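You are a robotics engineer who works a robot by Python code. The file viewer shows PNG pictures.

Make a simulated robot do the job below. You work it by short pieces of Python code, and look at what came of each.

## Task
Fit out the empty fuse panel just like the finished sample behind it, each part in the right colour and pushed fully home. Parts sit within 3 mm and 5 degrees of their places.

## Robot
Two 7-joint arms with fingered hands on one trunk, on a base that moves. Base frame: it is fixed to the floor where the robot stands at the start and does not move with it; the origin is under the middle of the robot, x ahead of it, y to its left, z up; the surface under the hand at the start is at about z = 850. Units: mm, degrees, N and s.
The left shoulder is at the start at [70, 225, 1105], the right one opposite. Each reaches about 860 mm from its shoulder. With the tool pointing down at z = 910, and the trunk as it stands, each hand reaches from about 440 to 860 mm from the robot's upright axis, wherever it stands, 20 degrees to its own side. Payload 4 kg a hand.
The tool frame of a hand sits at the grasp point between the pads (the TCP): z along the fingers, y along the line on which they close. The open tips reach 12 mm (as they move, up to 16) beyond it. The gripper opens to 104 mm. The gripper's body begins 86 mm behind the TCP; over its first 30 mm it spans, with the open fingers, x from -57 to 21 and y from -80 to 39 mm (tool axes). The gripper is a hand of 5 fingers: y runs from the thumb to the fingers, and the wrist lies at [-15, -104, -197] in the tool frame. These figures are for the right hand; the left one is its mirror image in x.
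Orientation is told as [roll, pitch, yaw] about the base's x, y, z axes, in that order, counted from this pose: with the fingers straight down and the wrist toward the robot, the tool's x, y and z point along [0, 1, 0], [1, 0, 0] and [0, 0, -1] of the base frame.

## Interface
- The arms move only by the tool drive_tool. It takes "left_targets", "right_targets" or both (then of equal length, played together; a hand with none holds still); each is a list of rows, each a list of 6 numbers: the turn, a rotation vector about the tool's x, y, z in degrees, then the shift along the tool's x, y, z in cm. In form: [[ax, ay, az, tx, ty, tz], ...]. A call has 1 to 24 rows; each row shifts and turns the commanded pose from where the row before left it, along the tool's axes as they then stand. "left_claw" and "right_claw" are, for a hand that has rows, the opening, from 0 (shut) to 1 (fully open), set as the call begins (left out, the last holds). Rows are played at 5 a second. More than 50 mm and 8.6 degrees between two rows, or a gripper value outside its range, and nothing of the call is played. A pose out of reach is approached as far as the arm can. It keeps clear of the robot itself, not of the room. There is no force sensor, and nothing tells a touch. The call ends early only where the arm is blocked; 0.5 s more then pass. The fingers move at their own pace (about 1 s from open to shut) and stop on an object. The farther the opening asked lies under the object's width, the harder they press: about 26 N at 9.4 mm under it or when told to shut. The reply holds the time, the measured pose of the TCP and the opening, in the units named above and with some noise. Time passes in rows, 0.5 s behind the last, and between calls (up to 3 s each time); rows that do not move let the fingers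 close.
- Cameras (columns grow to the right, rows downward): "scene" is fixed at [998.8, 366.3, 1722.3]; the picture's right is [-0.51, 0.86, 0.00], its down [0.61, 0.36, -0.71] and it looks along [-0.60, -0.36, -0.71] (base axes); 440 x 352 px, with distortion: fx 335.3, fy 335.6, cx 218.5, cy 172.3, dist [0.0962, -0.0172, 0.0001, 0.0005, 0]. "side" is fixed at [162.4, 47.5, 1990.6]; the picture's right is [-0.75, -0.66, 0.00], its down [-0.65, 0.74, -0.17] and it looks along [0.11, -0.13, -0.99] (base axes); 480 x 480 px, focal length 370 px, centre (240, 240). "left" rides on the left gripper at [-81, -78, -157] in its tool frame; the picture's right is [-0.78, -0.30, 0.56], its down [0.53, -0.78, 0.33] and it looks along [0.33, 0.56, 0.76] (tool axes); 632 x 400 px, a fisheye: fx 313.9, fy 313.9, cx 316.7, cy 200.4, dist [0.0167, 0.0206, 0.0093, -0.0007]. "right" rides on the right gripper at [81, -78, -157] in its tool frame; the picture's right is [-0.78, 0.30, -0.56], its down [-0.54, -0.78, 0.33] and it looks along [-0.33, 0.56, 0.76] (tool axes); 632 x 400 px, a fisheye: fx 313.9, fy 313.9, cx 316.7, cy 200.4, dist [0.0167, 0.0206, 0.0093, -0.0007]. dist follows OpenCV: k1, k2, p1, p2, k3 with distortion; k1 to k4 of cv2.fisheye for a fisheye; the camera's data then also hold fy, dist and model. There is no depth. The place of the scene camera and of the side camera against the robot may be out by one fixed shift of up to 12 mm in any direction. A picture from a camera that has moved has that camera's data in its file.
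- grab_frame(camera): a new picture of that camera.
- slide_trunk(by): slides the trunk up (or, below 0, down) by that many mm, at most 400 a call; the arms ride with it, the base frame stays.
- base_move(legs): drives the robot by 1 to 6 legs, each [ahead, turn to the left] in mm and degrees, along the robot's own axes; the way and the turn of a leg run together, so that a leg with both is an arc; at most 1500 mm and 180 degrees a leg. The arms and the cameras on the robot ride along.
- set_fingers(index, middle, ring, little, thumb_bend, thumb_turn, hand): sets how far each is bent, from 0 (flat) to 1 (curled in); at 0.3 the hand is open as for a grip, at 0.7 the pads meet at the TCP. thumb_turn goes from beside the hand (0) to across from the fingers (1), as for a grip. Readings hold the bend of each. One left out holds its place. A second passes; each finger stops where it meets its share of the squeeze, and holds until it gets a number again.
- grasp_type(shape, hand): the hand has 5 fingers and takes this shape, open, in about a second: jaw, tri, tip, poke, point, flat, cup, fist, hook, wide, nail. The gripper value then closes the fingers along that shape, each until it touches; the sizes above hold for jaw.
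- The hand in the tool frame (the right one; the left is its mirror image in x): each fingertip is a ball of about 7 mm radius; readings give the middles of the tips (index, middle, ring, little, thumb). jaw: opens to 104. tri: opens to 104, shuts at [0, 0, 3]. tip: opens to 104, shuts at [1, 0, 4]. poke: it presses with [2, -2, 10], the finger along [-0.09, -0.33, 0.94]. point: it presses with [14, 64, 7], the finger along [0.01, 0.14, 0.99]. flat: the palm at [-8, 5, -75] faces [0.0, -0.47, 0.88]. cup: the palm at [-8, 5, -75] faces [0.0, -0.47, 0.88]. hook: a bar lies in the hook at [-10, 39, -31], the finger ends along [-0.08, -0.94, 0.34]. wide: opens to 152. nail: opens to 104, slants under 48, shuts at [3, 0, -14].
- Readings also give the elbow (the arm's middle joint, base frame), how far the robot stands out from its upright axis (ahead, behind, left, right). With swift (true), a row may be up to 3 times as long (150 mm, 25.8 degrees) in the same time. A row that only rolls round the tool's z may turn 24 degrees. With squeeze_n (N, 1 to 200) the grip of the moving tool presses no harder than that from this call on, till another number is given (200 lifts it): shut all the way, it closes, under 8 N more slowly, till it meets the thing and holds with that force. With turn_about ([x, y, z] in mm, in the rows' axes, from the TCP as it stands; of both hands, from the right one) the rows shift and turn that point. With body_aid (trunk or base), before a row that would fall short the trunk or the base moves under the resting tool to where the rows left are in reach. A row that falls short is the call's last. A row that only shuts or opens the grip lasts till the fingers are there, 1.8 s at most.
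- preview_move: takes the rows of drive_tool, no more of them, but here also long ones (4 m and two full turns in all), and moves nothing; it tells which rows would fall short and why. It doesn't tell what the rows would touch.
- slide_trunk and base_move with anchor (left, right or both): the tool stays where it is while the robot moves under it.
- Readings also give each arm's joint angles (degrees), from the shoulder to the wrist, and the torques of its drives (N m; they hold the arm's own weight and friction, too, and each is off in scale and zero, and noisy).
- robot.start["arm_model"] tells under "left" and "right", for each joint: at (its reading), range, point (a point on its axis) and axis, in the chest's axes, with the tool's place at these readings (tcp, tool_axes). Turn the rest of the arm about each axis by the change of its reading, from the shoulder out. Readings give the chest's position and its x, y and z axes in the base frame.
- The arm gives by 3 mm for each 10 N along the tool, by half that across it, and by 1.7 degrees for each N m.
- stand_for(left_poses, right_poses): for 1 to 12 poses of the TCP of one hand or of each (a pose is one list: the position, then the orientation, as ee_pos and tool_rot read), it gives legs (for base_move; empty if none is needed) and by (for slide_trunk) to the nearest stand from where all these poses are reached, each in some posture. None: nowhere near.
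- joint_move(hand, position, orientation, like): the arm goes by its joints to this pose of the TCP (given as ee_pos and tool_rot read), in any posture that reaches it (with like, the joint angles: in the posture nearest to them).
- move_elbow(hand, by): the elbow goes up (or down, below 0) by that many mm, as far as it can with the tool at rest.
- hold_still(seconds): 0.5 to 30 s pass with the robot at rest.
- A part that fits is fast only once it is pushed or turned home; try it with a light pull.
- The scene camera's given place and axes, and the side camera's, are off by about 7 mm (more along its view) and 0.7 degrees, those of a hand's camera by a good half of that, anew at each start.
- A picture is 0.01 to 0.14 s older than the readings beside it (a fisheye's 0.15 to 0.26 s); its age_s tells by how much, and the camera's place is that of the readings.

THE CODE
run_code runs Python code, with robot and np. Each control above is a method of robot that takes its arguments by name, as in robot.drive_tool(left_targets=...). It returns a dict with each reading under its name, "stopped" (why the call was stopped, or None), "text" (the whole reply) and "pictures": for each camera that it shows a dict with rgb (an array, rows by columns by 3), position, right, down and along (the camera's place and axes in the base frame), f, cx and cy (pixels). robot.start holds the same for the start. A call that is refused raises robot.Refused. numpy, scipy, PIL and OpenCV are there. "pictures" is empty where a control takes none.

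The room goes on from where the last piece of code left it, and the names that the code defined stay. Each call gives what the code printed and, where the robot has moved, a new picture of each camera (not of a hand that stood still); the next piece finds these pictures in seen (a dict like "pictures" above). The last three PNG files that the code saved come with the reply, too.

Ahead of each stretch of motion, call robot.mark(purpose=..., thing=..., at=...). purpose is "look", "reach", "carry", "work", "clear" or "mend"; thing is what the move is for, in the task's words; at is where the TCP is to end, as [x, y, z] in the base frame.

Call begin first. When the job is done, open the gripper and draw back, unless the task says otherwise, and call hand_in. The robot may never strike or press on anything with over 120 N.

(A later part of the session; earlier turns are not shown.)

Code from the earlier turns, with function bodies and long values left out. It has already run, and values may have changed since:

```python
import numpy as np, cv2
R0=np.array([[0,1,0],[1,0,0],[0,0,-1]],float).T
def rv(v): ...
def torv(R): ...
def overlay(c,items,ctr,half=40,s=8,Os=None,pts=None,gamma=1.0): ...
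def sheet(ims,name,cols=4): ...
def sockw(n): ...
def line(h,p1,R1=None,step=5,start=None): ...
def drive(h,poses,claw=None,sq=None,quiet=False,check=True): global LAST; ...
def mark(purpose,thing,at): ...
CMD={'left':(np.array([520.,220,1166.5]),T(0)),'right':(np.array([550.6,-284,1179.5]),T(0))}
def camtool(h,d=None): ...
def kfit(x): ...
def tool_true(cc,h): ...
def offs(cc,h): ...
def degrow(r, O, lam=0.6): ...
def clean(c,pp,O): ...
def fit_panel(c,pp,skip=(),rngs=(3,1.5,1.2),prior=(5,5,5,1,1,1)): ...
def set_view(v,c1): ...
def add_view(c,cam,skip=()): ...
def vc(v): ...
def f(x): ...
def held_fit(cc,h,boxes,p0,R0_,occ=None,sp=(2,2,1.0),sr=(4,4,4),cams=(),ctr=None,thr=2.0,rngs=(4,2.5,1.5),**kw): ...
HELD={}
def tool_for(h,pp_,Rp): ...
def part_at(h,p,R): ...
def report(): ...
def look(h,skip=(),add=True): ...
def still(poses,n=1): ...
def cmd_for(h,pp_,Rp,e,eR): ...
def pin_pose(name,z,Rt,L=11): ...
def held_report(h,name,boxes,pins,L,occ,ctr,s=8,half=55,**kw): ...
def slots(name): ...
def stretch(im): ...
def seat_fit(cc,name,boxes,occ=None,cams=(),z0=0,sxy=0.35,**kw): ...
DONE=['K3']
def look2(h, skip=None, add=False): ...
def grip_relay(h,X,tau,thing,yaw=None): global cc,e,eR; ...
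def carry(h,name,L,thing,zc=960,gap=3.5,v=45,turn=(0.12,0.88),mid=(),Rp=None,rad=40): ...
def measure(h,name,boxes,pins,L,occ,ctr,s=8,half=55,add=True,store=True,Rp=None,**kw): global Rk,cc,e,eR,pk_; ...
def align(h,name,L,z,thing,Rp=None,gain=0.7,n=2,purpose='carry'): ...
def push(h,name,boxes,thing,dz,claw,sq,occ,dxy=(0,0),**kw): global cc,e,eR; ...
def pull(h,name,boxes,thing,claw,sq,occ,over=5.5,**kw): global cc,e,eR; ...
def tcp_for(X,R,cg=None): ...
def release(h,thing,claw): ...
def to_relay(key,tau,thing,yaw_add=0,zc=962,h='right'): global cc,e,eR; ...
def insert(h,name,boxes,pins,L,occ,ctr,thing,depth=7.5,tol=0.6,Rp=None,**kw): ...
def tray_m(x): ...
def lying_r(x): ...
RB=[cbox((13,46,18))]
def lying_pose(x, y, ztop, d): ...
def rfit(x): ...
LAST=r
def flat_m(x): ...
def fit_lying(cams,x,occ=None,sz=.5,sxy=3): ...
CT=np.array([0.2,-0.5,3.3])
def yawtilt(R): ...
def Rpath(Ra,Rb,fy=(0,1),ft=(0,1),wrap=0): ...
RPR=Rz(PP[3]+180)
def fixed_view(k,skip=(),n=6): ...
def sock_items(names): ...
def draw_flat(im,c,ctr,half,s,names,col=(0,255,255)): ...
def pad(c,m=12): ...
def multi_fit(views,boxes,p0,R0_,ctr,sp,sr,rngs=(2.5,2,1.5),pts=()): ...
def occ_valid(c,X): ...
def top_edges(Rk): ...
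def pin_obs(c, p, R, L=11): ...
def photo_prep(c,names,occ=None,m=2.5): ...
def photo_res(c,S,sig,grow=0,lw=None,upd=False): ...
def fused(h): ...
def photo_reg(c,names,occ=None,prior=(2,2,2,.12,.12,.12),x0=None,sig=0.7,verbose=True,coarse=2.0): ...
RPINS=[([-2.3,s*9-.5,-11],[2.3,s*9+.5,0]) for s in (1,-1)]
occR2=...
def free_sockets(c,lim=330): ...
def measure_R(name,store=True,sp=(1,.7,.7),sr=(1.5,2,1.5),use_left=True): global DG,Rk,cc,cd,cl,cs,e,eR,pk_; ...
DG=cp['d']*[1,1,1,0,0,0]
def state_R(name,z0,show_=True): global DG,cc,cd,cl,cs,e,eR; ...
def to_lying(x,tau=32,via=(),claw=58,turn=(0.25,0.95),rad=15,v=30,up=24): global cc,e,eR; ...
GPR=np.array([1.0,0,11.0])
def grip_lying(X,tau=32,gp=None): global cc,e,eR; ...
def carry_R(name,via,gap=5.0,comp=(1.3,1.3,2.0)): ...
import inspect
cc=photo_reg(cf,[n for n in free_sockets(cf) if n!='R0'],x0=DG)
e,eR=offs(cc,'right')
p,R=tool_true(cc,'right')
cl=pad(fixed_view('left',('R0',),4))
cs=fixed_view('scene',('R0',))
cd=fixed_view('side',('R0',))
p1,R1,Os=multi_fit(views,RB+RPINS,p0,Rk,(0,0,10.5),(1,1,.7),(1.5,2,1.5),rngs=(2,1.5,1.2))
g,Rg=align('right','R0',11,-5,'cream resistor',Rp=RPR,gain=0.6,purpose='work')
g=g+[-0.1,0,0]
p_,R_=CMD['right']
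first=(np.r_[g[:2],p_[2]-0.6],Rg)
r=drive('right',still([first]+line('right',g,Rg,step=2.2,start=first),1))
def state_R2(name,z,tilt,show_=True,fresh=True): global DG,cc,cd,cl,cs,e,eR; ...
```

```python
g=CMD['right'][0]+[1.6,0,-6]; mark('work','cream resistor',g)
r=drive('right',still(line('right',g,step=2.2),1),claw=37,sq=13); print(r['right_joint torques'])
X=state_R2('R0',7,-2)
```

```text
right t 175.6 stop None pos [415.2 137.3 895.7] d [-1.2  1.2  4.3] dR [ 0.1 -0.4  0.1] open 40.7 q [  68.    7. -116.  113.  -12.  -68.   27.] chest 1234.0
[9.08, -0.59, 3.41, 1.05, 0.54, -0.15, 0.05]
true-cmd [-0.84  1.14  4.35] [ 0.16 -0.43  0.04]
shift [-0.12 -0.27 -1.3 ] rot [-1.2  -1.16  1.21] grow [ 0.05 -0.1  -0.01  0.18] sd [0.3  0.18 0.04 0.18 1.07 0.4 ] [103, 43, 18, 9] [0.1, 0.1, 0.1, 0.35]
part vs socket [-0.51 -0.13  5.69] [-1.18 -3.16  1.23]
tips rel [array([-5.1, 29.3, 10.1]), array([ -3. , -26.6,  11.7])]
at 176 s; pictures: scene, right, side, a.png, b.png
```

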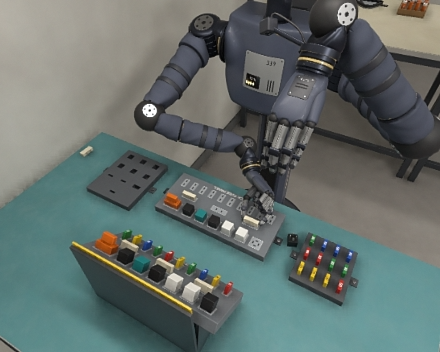

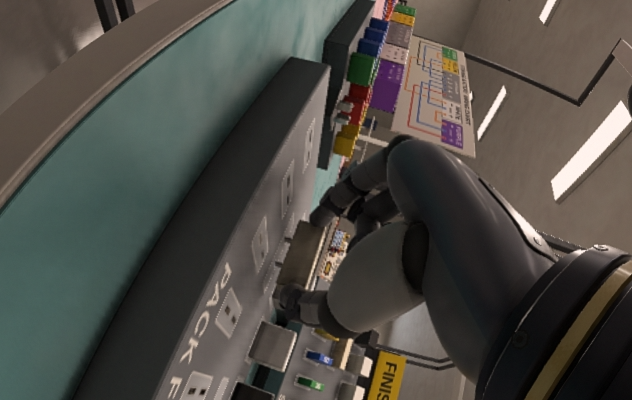

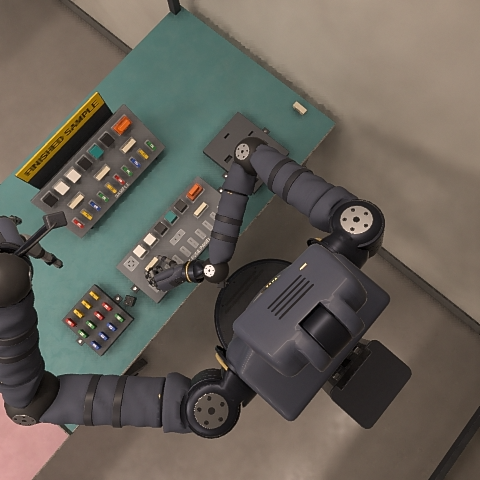

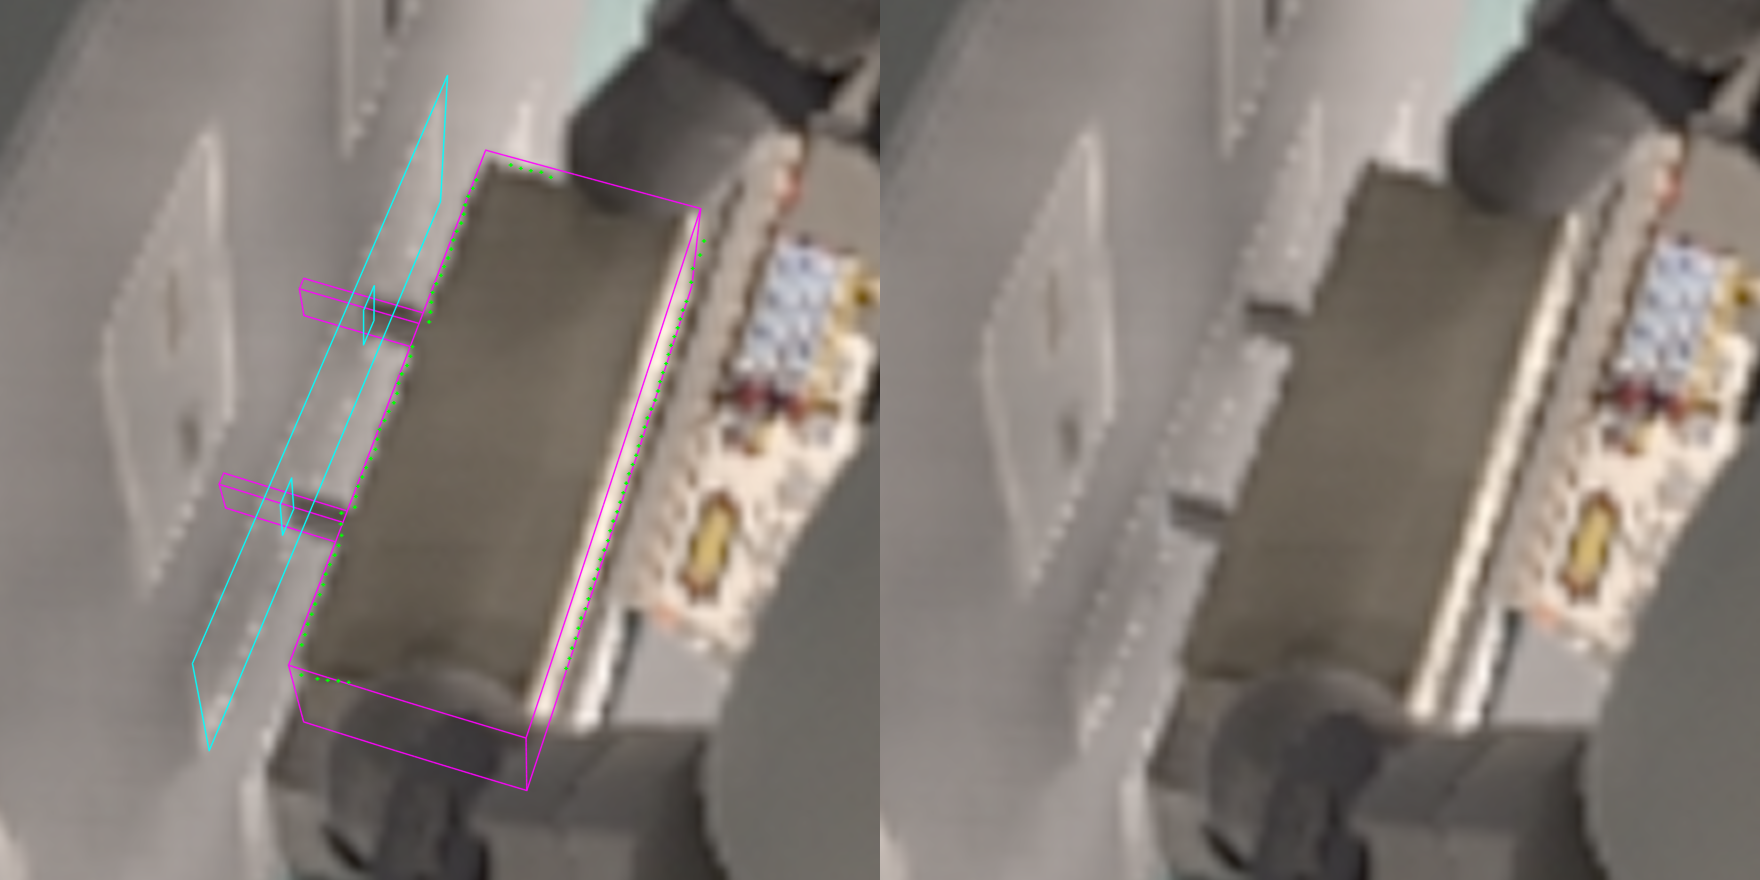

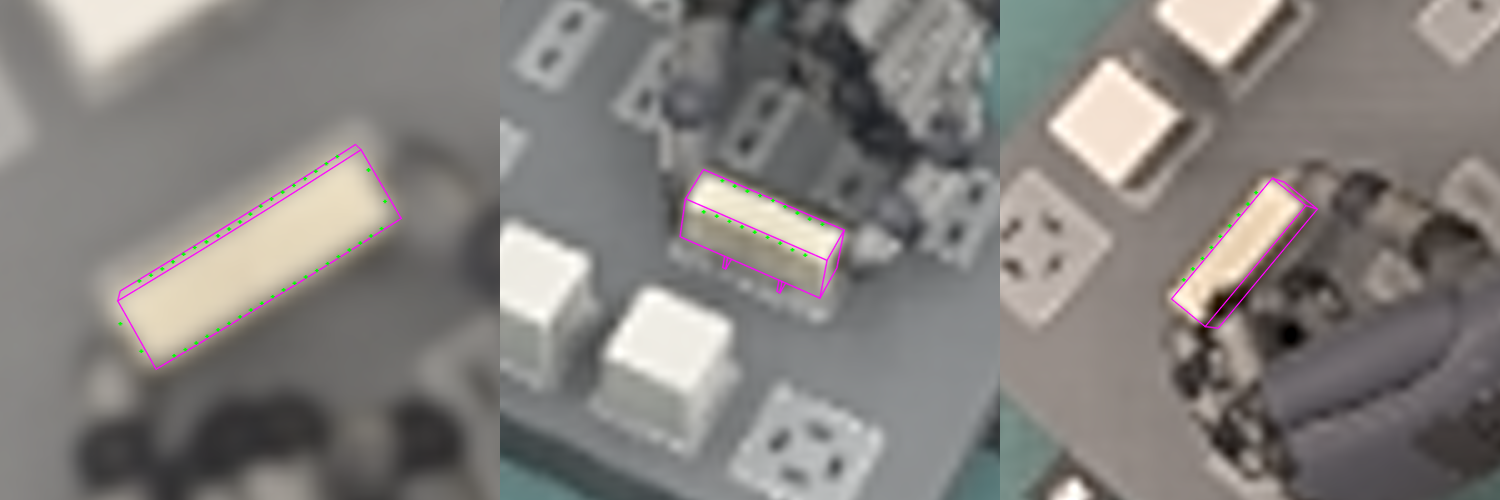

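```python
g=CMD['right'][0]+[1.6,0,-10.5]; mark('work','cream resistor',g)
r=drive('right',still(line('right',g,step=2.7),1),claw=33,sq=21); print(r['right_joint torques'])
X=state_R2('R0',1.5,-1.5)
```

```text
right t 177.1 stop None pos [417.3 137.8 888.9] d [-0.7  1.7  8. ] dR [ 0.3 -0.5  0.1] open 39.1 q [  65.    8. -114.  112.  -14.  -66.   24.] chest 1235.3
[8.03, 0.22, 2.02, -0.01, 1.23, 0.25, 0.17]
true-cmd [-1.9   1.15  8.36] [ 0.29 -0.59  0.02]
shift [ 0.53  0.12 -1.21] rot [-0.42 -0.1   0.77] grow [0.07 0.17 0.09 0.07] sd [0.19 0.18 0.04 0.18 0.95 0.4 ] [102, 43, 18, 9] [0.12, 0.17, 0.09, 0.14]
part vs socket [0.48 0.13 0.29] [-0.41 -1.6   0.78]
tips rel [array([-5.9, 27.8,  9.8]), array([ -5.5, -27.9,  11.5])]
at 177 s; pictures: scene, right, side, a.png, b.png
```

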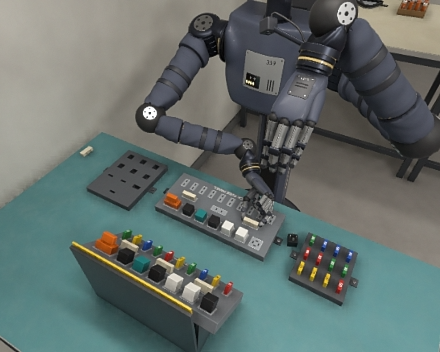

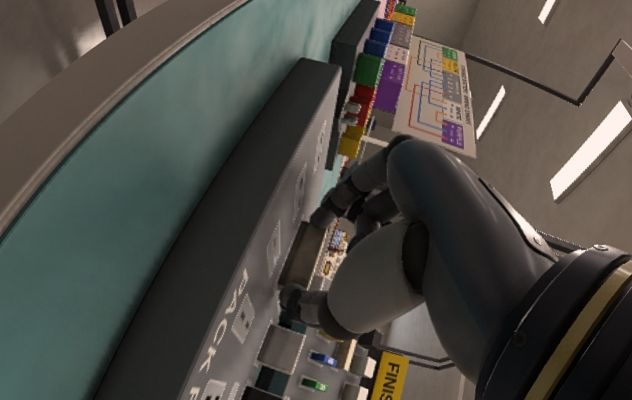

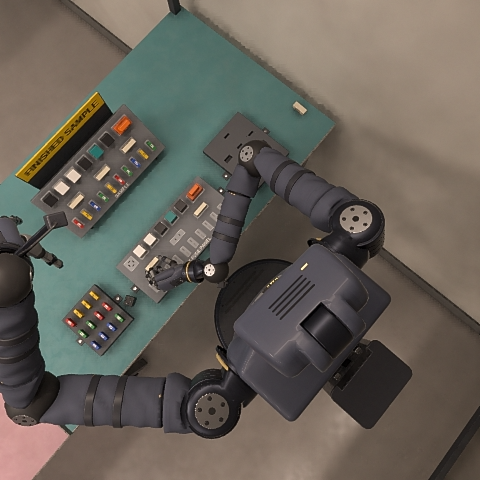

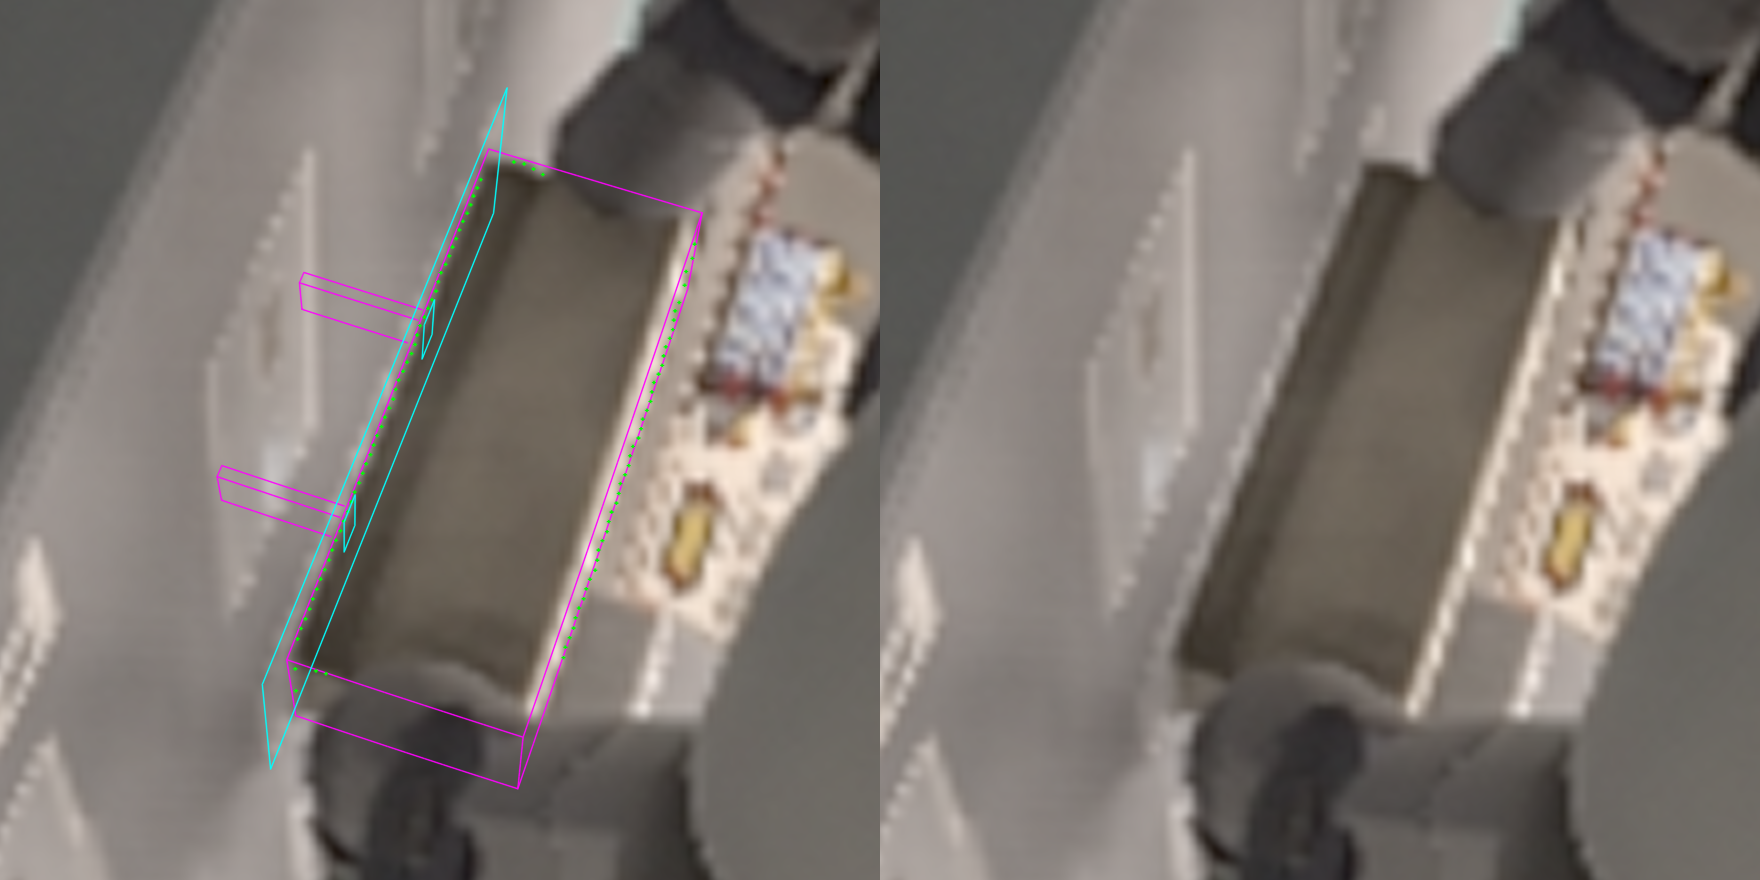

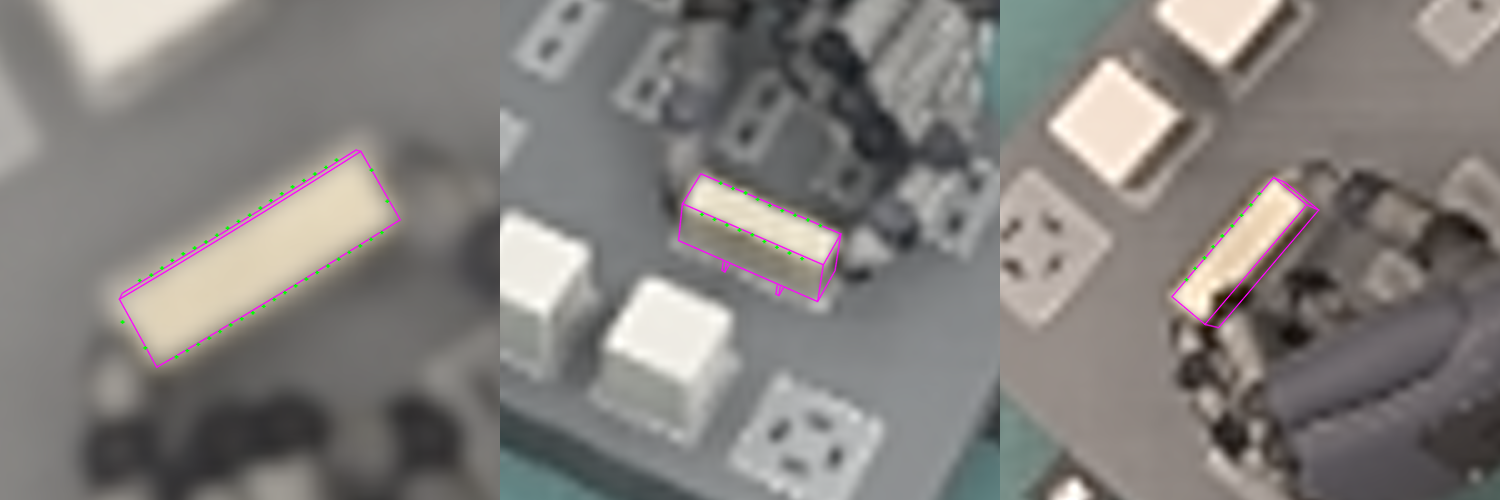

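```python
g=CMD['right'][0]+[0.3,0,-3]; mark('work','cream resistor',g)
r=drive('right',still(line('right',g,step=3),1),claw=33,sq=21); print(r['right_joint torques'])
X=state_R2('R0',0.2,-1)
if X[0][2]<0.6:
    g=CMD['right'][0]+[-2.2,0,e[2]-2.3+6.5]; mark('work','cream resistor',g)
    r=drive('right',still(line('right',g,step=4.5),1),claw=38,sq=9); print(r['right_joint torques'])
    X=state_R2('R0',0.2,-1)
```

```text
right t 178.2 stop None pos [415.7 136.8 885.6] d [-2.6  0.7  7.7] dR [ 0.5 -0.6  0. ] open 38.2 q [  64.    8. -114.  111.  -14.  -66.   24.] chest 1235.3
[7.1, 0.59, 1.71, -0.31, 1.29, 0.22, 0.12]
true-cmd [-2.62  1.45  9.1 ] [ 0.39 -0.67 -0.15]
shift [0.66 0.16 0.05] rot [-0.   -0.7   1.09] grow [0.18 0.18 0.09 0.06] sd [0.19 0.19 0.04 0.18 1.1  0.41] [91, 43, 18, 9] [0.19, 0.19, 0.09, 0.15]
part vs socket [0.65 0.16 0.25] [ 0.01 -1.7   1.09]
tips rel [array([-5.4, 27.8,  7.4]), array([ -3. , -26.2,  11.7])]
right t 179.5 stop None pos [417.7 136.5 889.1] d [ 1.6  0.4 -2.1] dR [ 0.  -0.1  0. ] open 39.9 q [  65.    8. -114.  112.  -12.  -66.   24.] chest 1235.4
[13.64, -3.25, 8.21, 3.89, -2.26, -0.47, -0.27]
true-cmd [ 2.4   0.29 -0.49] [-0.11 -0.08 -0.02]
shift [ 0.18 -0.1  -0.06] rot [0.12 0.94 0.71] grow [0.1  0.09 0.08 0.08] sd [0.31 0.2  0.04 0.18 0.98 0.5 ] [110, 24, 18, 9] [0.11, 0.1, 0.07, 0.14]
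part vs socket [ 0.18 -0.1   0.14] [ 0.12 -0.06  0.71]
tips rel [array([-3.7, 28.3,  9. ]), array([ -2.9, -27.8,  10.2])]
at 179 s; pictures: scene, side, a.png, b.png
```

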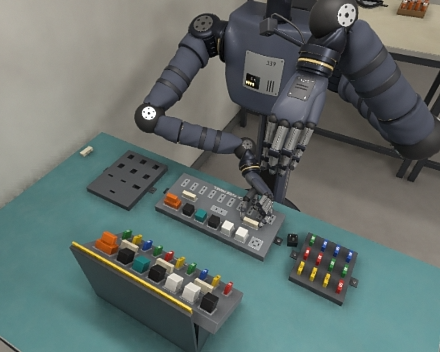

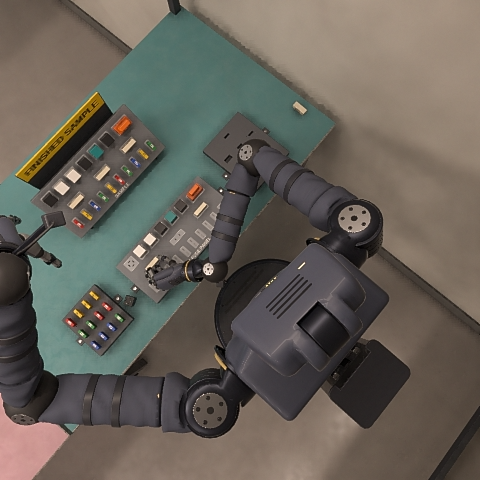

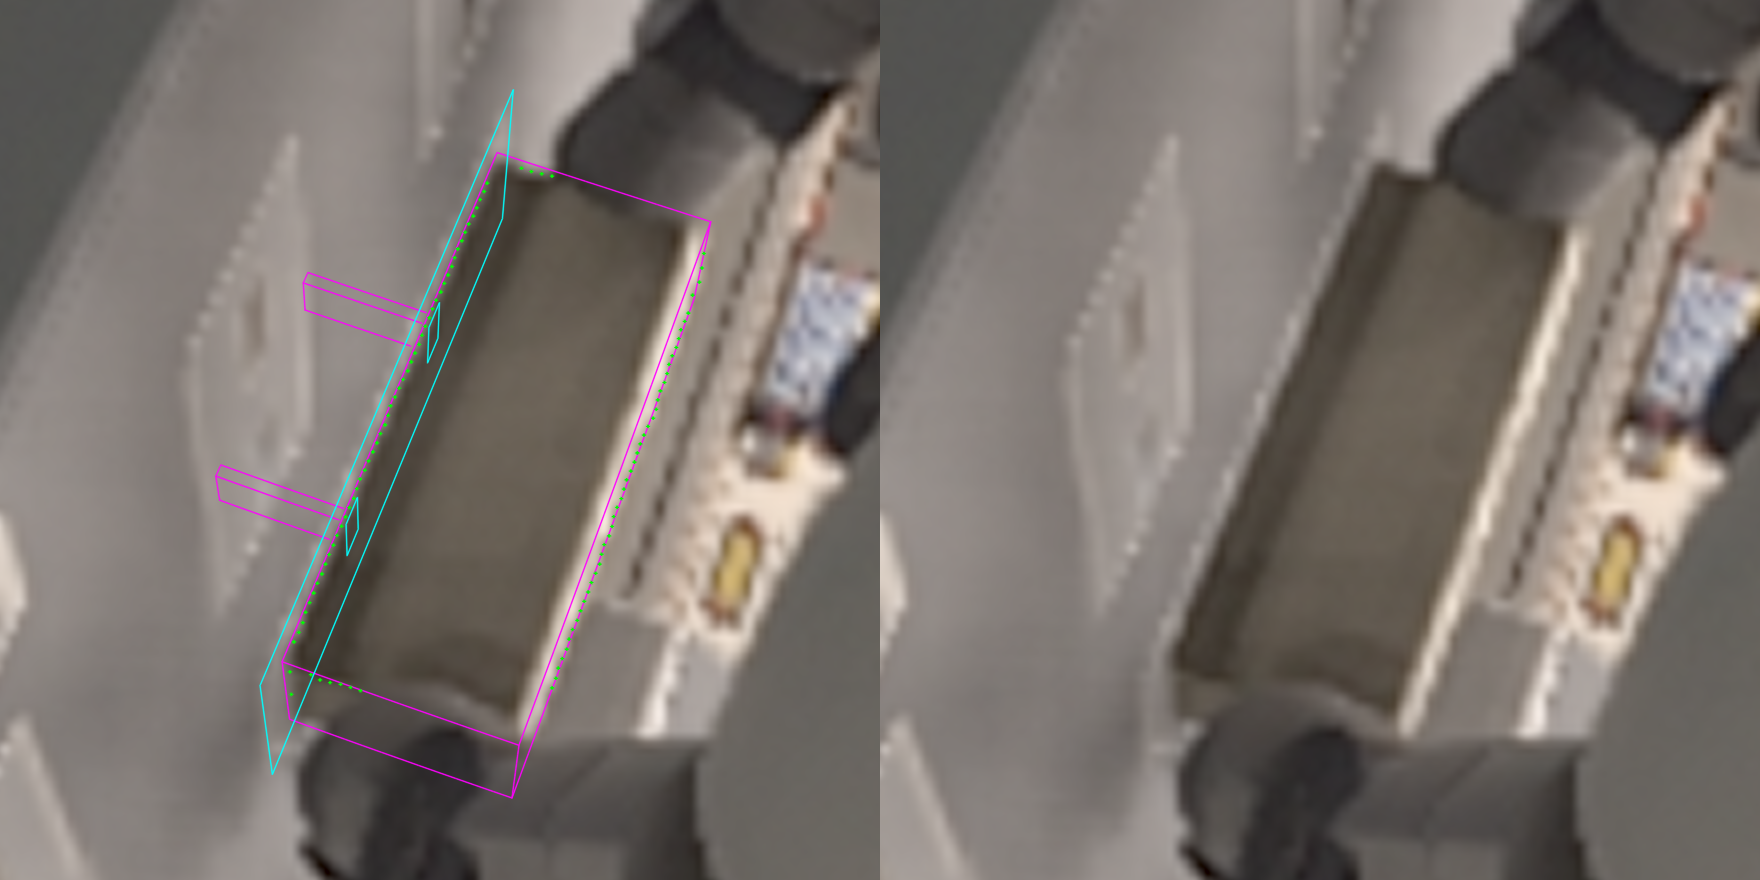

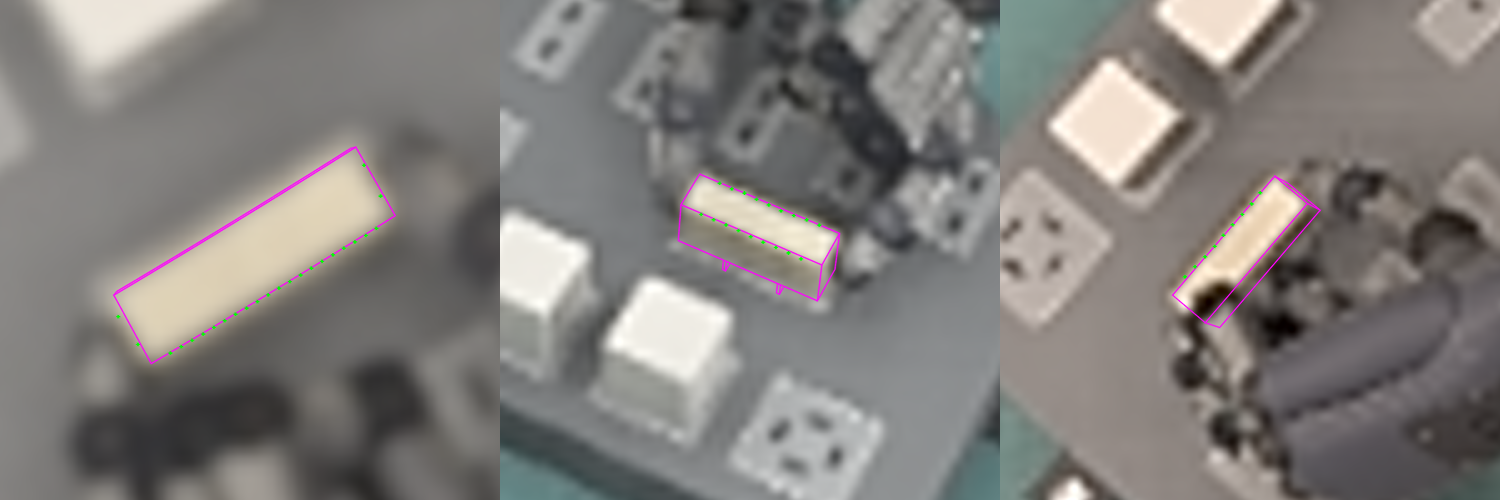

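```python
DONE.append('R0')
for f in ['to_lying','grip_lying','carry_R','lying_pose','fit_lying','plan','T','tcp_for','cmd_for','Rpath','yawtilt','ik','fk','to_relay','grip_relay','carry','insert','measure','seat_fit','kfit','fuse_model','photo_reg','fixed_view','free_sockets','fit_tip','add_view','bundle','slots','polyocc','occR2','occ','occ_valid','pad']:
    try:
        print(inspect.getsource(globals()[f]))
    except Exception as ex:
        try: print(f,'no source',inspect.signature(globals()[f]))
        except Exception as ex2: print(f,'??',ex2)
```

```text
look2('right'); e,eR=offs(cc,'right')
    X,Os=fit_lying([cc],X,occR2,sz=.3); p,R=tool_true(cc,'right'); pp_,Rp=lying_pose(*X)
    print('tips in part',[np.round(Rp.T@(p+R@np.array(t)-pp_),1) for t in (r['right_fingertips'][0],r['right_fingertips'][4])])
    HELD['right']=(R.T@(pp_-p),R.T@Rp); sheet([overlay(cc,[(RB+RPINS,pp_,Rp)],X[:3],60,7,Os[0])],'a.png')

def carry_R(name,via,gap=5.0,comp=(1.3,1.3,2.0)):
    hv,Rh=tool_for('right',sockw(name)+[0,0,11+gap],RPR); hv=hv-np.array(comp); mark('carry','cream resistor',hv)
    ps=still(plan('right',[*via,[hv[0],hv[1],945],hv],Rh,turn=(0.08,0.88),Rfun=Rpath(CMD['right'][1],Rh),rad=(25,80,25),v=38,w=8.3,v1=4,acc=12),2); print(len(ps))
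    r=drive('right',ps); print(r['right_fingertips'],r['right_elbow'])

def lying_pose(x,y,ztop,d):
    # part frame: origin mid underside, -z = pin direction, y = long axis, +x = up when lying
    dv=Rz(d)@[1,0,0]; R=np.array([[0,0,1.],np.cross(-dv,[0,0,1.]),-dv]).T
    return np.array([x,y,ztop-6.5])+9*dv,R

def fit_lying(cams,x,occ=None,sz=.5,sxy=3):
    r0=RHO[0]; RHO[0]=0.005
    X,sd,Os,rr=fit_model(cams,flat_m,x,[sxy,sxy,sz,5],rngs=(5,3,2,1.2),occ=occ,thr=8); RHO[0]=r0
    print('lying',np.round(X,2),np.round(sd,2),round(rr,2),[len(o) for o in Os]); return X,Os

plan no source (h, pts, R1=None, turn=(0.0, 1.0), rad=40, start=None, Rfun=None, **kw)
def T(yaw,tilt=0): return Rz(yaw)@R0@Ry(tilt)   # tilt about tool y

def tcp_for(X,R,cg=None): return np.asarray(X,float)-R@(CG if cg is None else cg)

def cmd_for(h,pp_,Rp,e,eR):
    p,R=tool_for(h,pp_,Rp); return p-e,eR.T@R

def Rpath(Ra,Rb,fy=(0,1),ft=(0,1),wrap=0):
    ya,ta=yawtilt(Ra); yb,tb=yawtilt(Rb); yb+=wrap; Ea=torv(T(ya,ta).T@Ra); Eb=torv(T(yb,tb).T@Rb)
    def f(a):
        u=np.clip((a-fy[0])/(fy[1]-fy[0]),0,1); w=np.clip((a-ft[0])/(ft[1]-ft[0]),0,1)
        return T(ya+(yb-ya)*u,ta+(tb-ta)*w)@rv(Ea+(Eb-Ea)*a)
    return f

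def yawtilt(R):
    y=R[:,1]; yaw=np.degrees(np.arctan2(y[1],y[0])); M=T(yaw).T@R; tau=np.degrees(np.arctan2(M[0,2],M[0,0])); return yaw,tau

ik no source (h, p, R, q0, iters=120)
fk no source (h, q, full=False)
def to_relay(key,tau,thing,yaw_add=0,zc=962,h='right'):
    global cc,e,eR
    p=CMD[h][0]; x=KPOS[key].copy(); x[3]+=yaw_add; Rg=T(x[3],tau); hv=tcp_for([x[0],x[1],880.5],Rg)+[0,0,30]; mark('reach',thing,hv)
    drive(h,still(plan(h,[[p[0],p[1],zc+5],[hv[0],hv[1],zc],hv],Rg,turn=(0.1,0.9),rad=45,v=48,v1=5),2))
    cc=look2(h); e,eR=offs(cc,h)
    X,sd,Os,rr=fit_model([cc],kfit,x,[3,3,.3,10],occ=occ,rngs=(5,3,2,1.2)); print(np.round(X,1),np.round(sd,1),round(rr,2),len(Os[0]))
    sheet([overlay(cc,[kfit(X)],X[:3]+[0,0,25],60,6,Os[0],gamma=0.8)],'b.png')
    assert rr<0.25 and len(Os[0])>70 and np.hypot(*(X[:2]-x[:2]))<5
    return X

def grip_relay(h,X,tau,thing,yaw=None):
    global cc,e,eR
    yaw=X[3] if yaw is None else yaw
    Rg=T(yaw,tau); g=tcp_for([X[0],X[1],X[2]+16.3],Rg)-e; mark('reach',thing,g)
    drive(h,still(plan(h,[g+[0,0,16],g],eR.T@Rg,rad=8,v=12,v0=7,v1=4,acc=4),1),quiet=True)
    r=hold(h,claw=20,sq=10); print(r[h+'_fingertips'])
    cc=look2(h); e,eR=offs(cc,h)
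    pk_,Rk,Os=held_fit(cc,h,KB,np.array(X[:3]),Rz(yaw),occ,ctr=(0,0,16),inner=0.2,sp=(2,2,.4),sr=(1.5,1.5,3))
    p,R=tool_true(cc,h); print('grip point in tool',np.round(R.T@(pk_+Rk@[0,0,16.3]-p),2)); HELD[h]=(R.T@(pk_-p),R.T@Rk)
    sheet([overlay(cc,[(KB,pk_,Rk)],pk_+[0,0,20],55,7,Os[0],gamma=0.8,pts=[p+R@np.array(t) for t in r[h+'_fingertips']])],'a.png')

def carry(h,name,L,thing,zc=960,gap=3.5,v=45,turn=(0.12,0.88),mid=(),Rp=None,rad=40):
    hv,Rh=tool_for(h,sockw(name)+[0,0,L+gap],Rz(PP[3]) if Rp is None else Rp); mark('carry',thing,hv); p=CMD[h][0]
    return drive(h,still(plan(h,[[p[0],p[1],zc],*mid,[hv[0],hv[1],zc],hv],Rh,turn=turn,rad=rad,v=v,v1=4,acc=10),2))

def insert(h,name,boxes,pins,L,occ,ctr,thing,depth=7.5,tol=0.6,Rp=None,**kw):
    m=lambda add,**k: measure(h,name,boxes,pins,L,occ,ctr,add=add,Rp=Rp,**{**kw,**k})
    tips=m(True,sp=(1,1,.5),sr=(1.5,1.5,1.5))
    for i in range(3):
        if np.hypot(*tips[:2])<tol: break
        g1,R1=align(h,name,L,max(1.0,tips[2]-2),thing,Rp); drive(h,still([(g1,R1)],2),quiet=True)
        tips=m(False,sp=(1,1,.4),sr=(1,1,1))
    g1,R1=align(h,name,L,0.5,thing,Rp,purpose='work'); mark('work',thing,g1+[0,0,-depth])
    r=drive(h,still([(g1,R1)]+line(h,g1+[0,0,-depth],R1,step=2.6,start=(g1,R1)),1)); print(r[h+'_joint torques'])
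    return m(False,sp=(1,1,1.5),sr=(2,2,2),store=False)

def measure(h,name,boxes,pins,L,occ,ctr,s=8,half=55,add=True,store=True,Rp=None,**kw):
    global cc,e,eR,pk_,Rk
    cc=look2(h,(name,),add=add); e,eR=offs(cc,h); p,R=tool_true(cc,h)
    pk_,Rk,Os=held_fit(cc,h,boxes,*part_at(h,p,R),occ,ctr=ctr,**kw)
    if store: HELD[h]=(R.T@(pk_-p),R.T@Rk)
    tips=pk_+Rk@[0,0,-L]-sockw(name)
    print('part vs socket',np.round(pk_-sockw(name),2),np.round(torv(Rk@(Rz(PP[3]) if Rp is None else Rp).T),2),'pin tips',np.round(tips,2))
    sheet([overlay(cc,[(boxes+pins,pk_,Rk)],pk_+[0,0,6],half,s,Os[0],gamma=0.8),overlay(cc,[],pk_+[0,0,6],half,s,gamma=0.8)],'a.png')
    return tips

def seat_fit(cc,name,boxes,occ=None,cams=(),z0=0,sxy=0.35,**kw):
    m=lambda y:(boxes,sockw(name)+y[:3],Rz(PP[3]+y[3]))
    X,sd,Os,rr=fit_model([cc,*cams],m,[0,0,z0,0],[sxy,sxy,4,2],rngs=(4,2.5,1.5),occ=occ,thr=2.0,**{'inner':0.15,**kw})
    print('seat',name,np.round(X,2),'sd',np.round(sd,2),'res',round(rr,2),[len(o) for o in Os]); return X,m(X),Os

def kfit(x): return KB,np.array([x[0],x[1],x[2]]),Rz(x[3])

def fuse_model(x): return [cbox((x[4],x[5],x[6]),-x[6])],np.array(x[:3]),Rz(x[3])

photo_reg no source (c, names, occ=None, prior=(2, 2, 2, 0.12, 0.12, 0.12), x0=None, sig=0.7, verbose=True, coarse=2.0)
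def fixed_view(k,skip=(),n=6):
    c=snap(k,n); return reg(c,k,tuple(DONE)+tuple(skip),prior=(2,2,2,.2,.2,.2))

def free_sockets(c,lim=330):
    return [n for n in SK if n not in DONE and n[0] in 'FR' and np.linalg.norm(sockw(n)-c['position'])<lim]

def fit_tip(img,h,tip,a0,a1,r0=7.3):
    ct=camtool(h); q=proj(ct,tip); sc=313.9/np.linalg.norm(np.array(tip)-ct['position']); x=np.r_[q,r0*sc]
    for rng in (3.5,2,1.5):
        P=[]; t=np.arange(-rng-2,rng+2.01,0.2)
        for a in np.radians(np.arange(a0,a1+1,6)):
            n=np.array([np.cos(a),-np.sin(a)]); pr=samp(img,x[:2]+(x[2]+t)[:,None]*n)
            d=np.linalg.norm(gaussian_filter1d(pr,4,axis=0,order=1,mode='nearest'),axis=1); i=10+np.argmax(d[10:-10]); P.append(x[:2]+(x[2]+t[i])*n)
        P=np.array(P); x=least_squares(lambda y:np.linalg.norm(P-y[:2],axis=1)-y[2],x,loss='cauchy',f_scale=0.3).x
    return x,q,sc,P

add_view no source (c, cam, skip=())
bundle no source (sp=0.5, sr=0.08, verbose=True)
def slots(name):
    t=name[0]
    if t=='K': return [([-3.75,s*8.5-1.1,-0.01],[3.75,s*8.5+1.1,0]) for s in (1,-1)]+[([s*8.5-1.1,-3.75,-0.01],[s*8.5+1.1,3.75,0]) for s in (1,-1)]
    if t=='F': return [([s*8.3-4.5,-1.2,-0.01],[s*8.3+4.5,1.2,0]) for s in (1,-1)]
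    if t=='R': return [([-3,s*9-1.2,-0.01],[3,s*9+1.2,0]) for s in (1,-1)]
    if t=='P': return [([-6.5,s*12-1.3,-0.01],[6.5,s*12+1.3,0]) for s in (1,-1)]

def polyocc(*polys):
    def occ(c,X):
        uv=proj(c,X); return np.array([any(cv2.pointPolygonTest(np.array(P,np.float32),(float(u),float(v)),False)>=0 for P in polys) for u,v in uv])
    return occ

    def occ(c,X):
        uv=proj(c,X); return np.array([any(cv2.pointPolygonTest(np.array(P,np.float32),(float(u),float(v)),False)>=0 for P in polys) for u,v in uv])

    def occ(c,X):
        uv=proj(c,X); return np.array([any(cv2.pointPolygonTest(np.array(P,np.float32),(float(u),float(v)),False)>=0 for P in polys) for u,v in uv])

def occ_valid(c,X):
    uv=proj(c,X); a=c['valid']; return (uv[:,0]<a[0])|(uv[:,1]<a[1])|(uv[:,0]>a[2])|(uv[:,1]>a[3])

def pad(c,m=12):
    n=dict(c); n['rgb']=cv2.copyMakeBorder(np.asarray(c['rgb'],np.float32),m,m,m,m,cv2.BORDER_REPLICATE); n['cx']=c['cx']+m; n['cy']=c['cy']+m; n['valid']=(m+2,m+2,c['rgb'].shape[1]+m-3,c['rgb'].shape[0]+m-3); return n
at 179 s; pictures: none, as the robot has not moved
```

```python
print(R0 if 'R0' in globals() else None)
cs=fixed_view('scene'); cd=fixed_view('side')
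X3,Os=fit_lying([cs,cd],[419.5,-555,865.5,88.8],None,sz=.5)
pp_,Rp=lying_pose(*X3)
sheet([overlay(c_,[(RB+RPINS,pp_,Rp)],X3[:3],25,14,O) for c_,O in zip((cs,cd),Os)]+[overlay(c_,[],X3[:3],70,5) for c_ in (cs,cd)],'a.png',2)
```

```text
[[ 0.  1.  0.]
 [ 1.  0.  0.]
 [ 0.  0. -1.]]
lying [ 420.41 -556.36  865.38   89.24] [0.82 0.64 0.49 2.66] 0.14 [12, 24]
at 179 s; pictures: a.png
```

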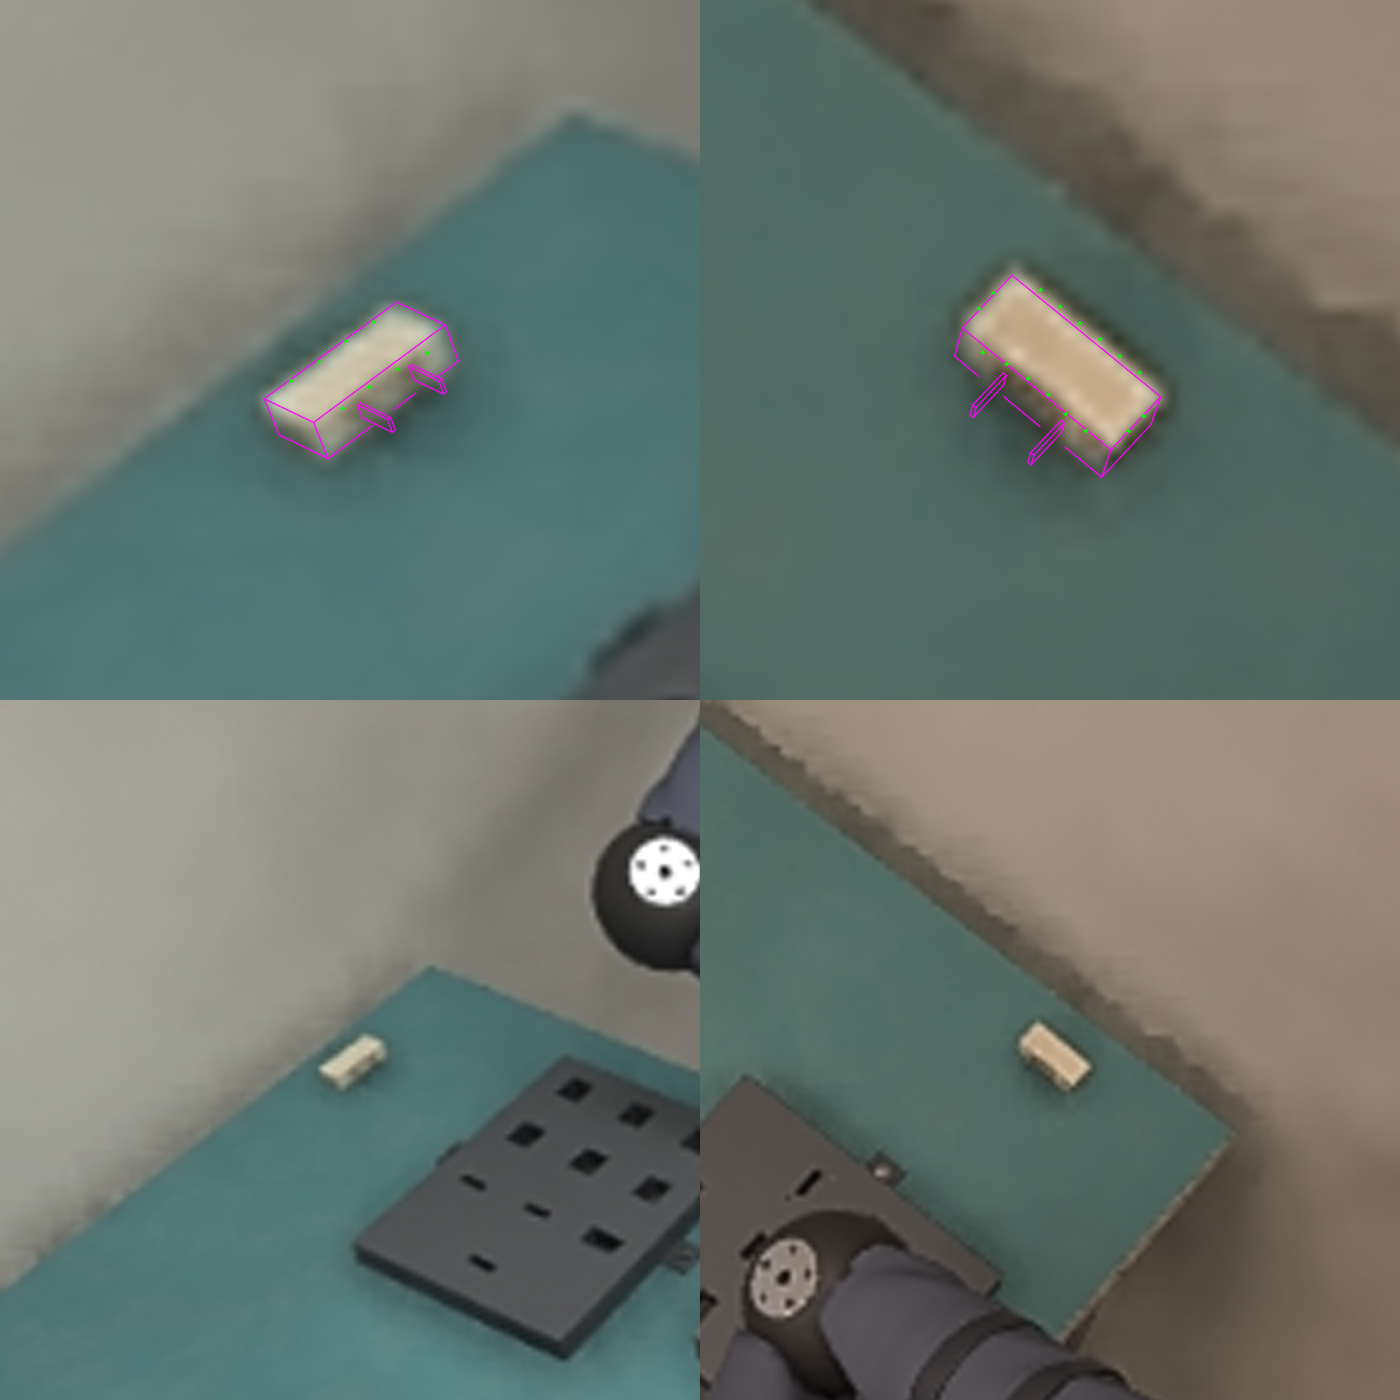

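```python
print(GPR,CT)
p,R=CMD['right']
p=p+[0,0,-1.0]
mark('clear','cream resistor',p+[0,0,50])
drive('right',[(p,R)]*2,claw=56,quiet=True)
GPR0=np.array(GPR,float).copy()
GPR=np.array([GPR0[0],GPR0[1],9.0])
X3=to_lying(X3,tau=0,via=[[p[0]-4,p[1],958],[425,-200,975],[421,-545,935]],claw=58,turn=(0.07,0.85),rad=(25,120,25),v=46,up=24)
print(LAST['right_elbow'])
```

```text
[ 1.  0. 11.] [ 0.2 -0.5  3.3]
24
right t 185.3 stop None pos [ 423.7 -556.8  888.3] d [ 2.8 -0.2  1.1] dR [ 0.  0. -0.] open 59.4 q [ 63.  97. -93.  98.  86. -23.   4.] chest 1232.5
true-cmd [ 2.81 -0.29  1.45] [-0.   -0.06 -0.09]
lying [ 421.33 -556.38  864.99   88.96] [0.21 0.16 0.35 0.22] 0.09 [131]
[50.7, -557.0, 1241.2]
at 185 s; pictures: scene, right, side, b.png
```

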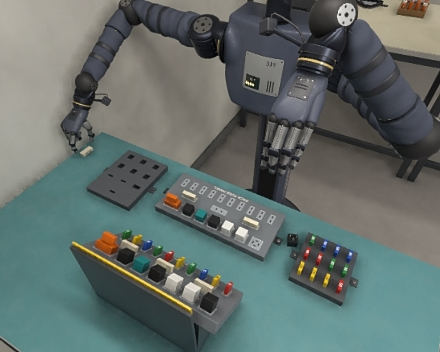

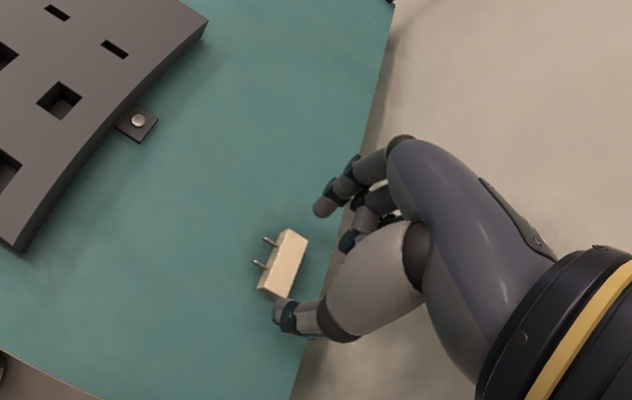

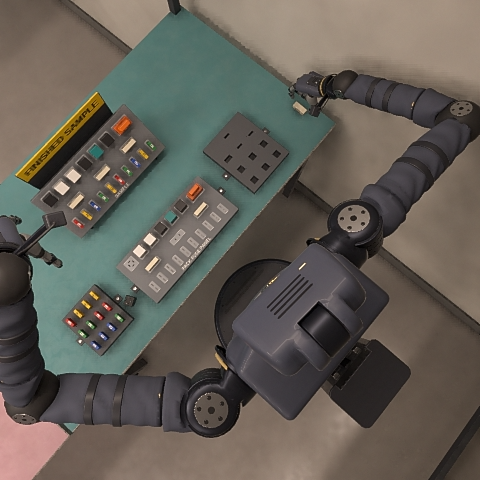

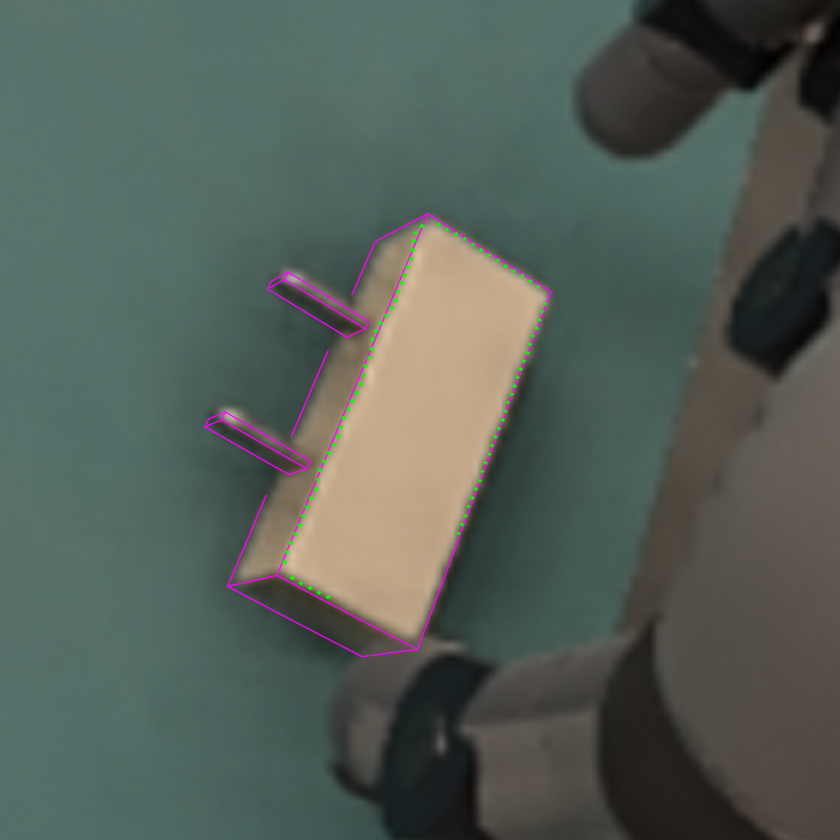

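```python
grip_lying(X3,tau=0,gp=np.array([1.3,0,8.7]))
print(LAST['right_elbow'],HELD['right'][0])
```

```text
right t 186.6 stop None pos [ 419.1 -556.   862.9] d [ 0.1 -0.   1.3] dR [-0.  -0.1  0.2] open 59.4 q [ 60.  95. -95.  96.  84. -19.   6.] chest 1232.5
true-cmd [ 0.76 -0.29  1.71] [-0.03 -0.05  0.13]
lying [ 420.67 -557.22  865.13   88.93] [0.19 0.14 0.26 0.2 ] 0.09 [133]
pinch off [ 0.12  1.41 -0.82]
right t 188.1 stop None pos [ 420.7 -556.   862. ] d [0.3 0.8 0.4] dR [-0.  -0.1  0.2] open 42.0 q [ 60.  95. -95.  96.  85. -19.   6.] chest 1232.5
[[1.2, 28.0, 3.9], [-8.7, -4.7, -53.8], [-24.5, -7.1, -61.8], [-34.9, -7.6, -67.1], [0.4, -27.8, 2.1]]
true-cmd [0.25 0.65 0.7 ] [-0.   -0.1   0.16]
lying [ 419.48 -555.06  865.18   88.91] [0.19 0.14 0.27 0.19] 0.07 [133]
tips in part [array([ -0.2, -29.2,   8.8]), array([ 1.5, 26.6,  9.8])]
[61.1, -556.7, 1237.4] [10.10820443 -1.15765364  3.65757229]
at 188 s; pictures: scene, right, side, a.png
```

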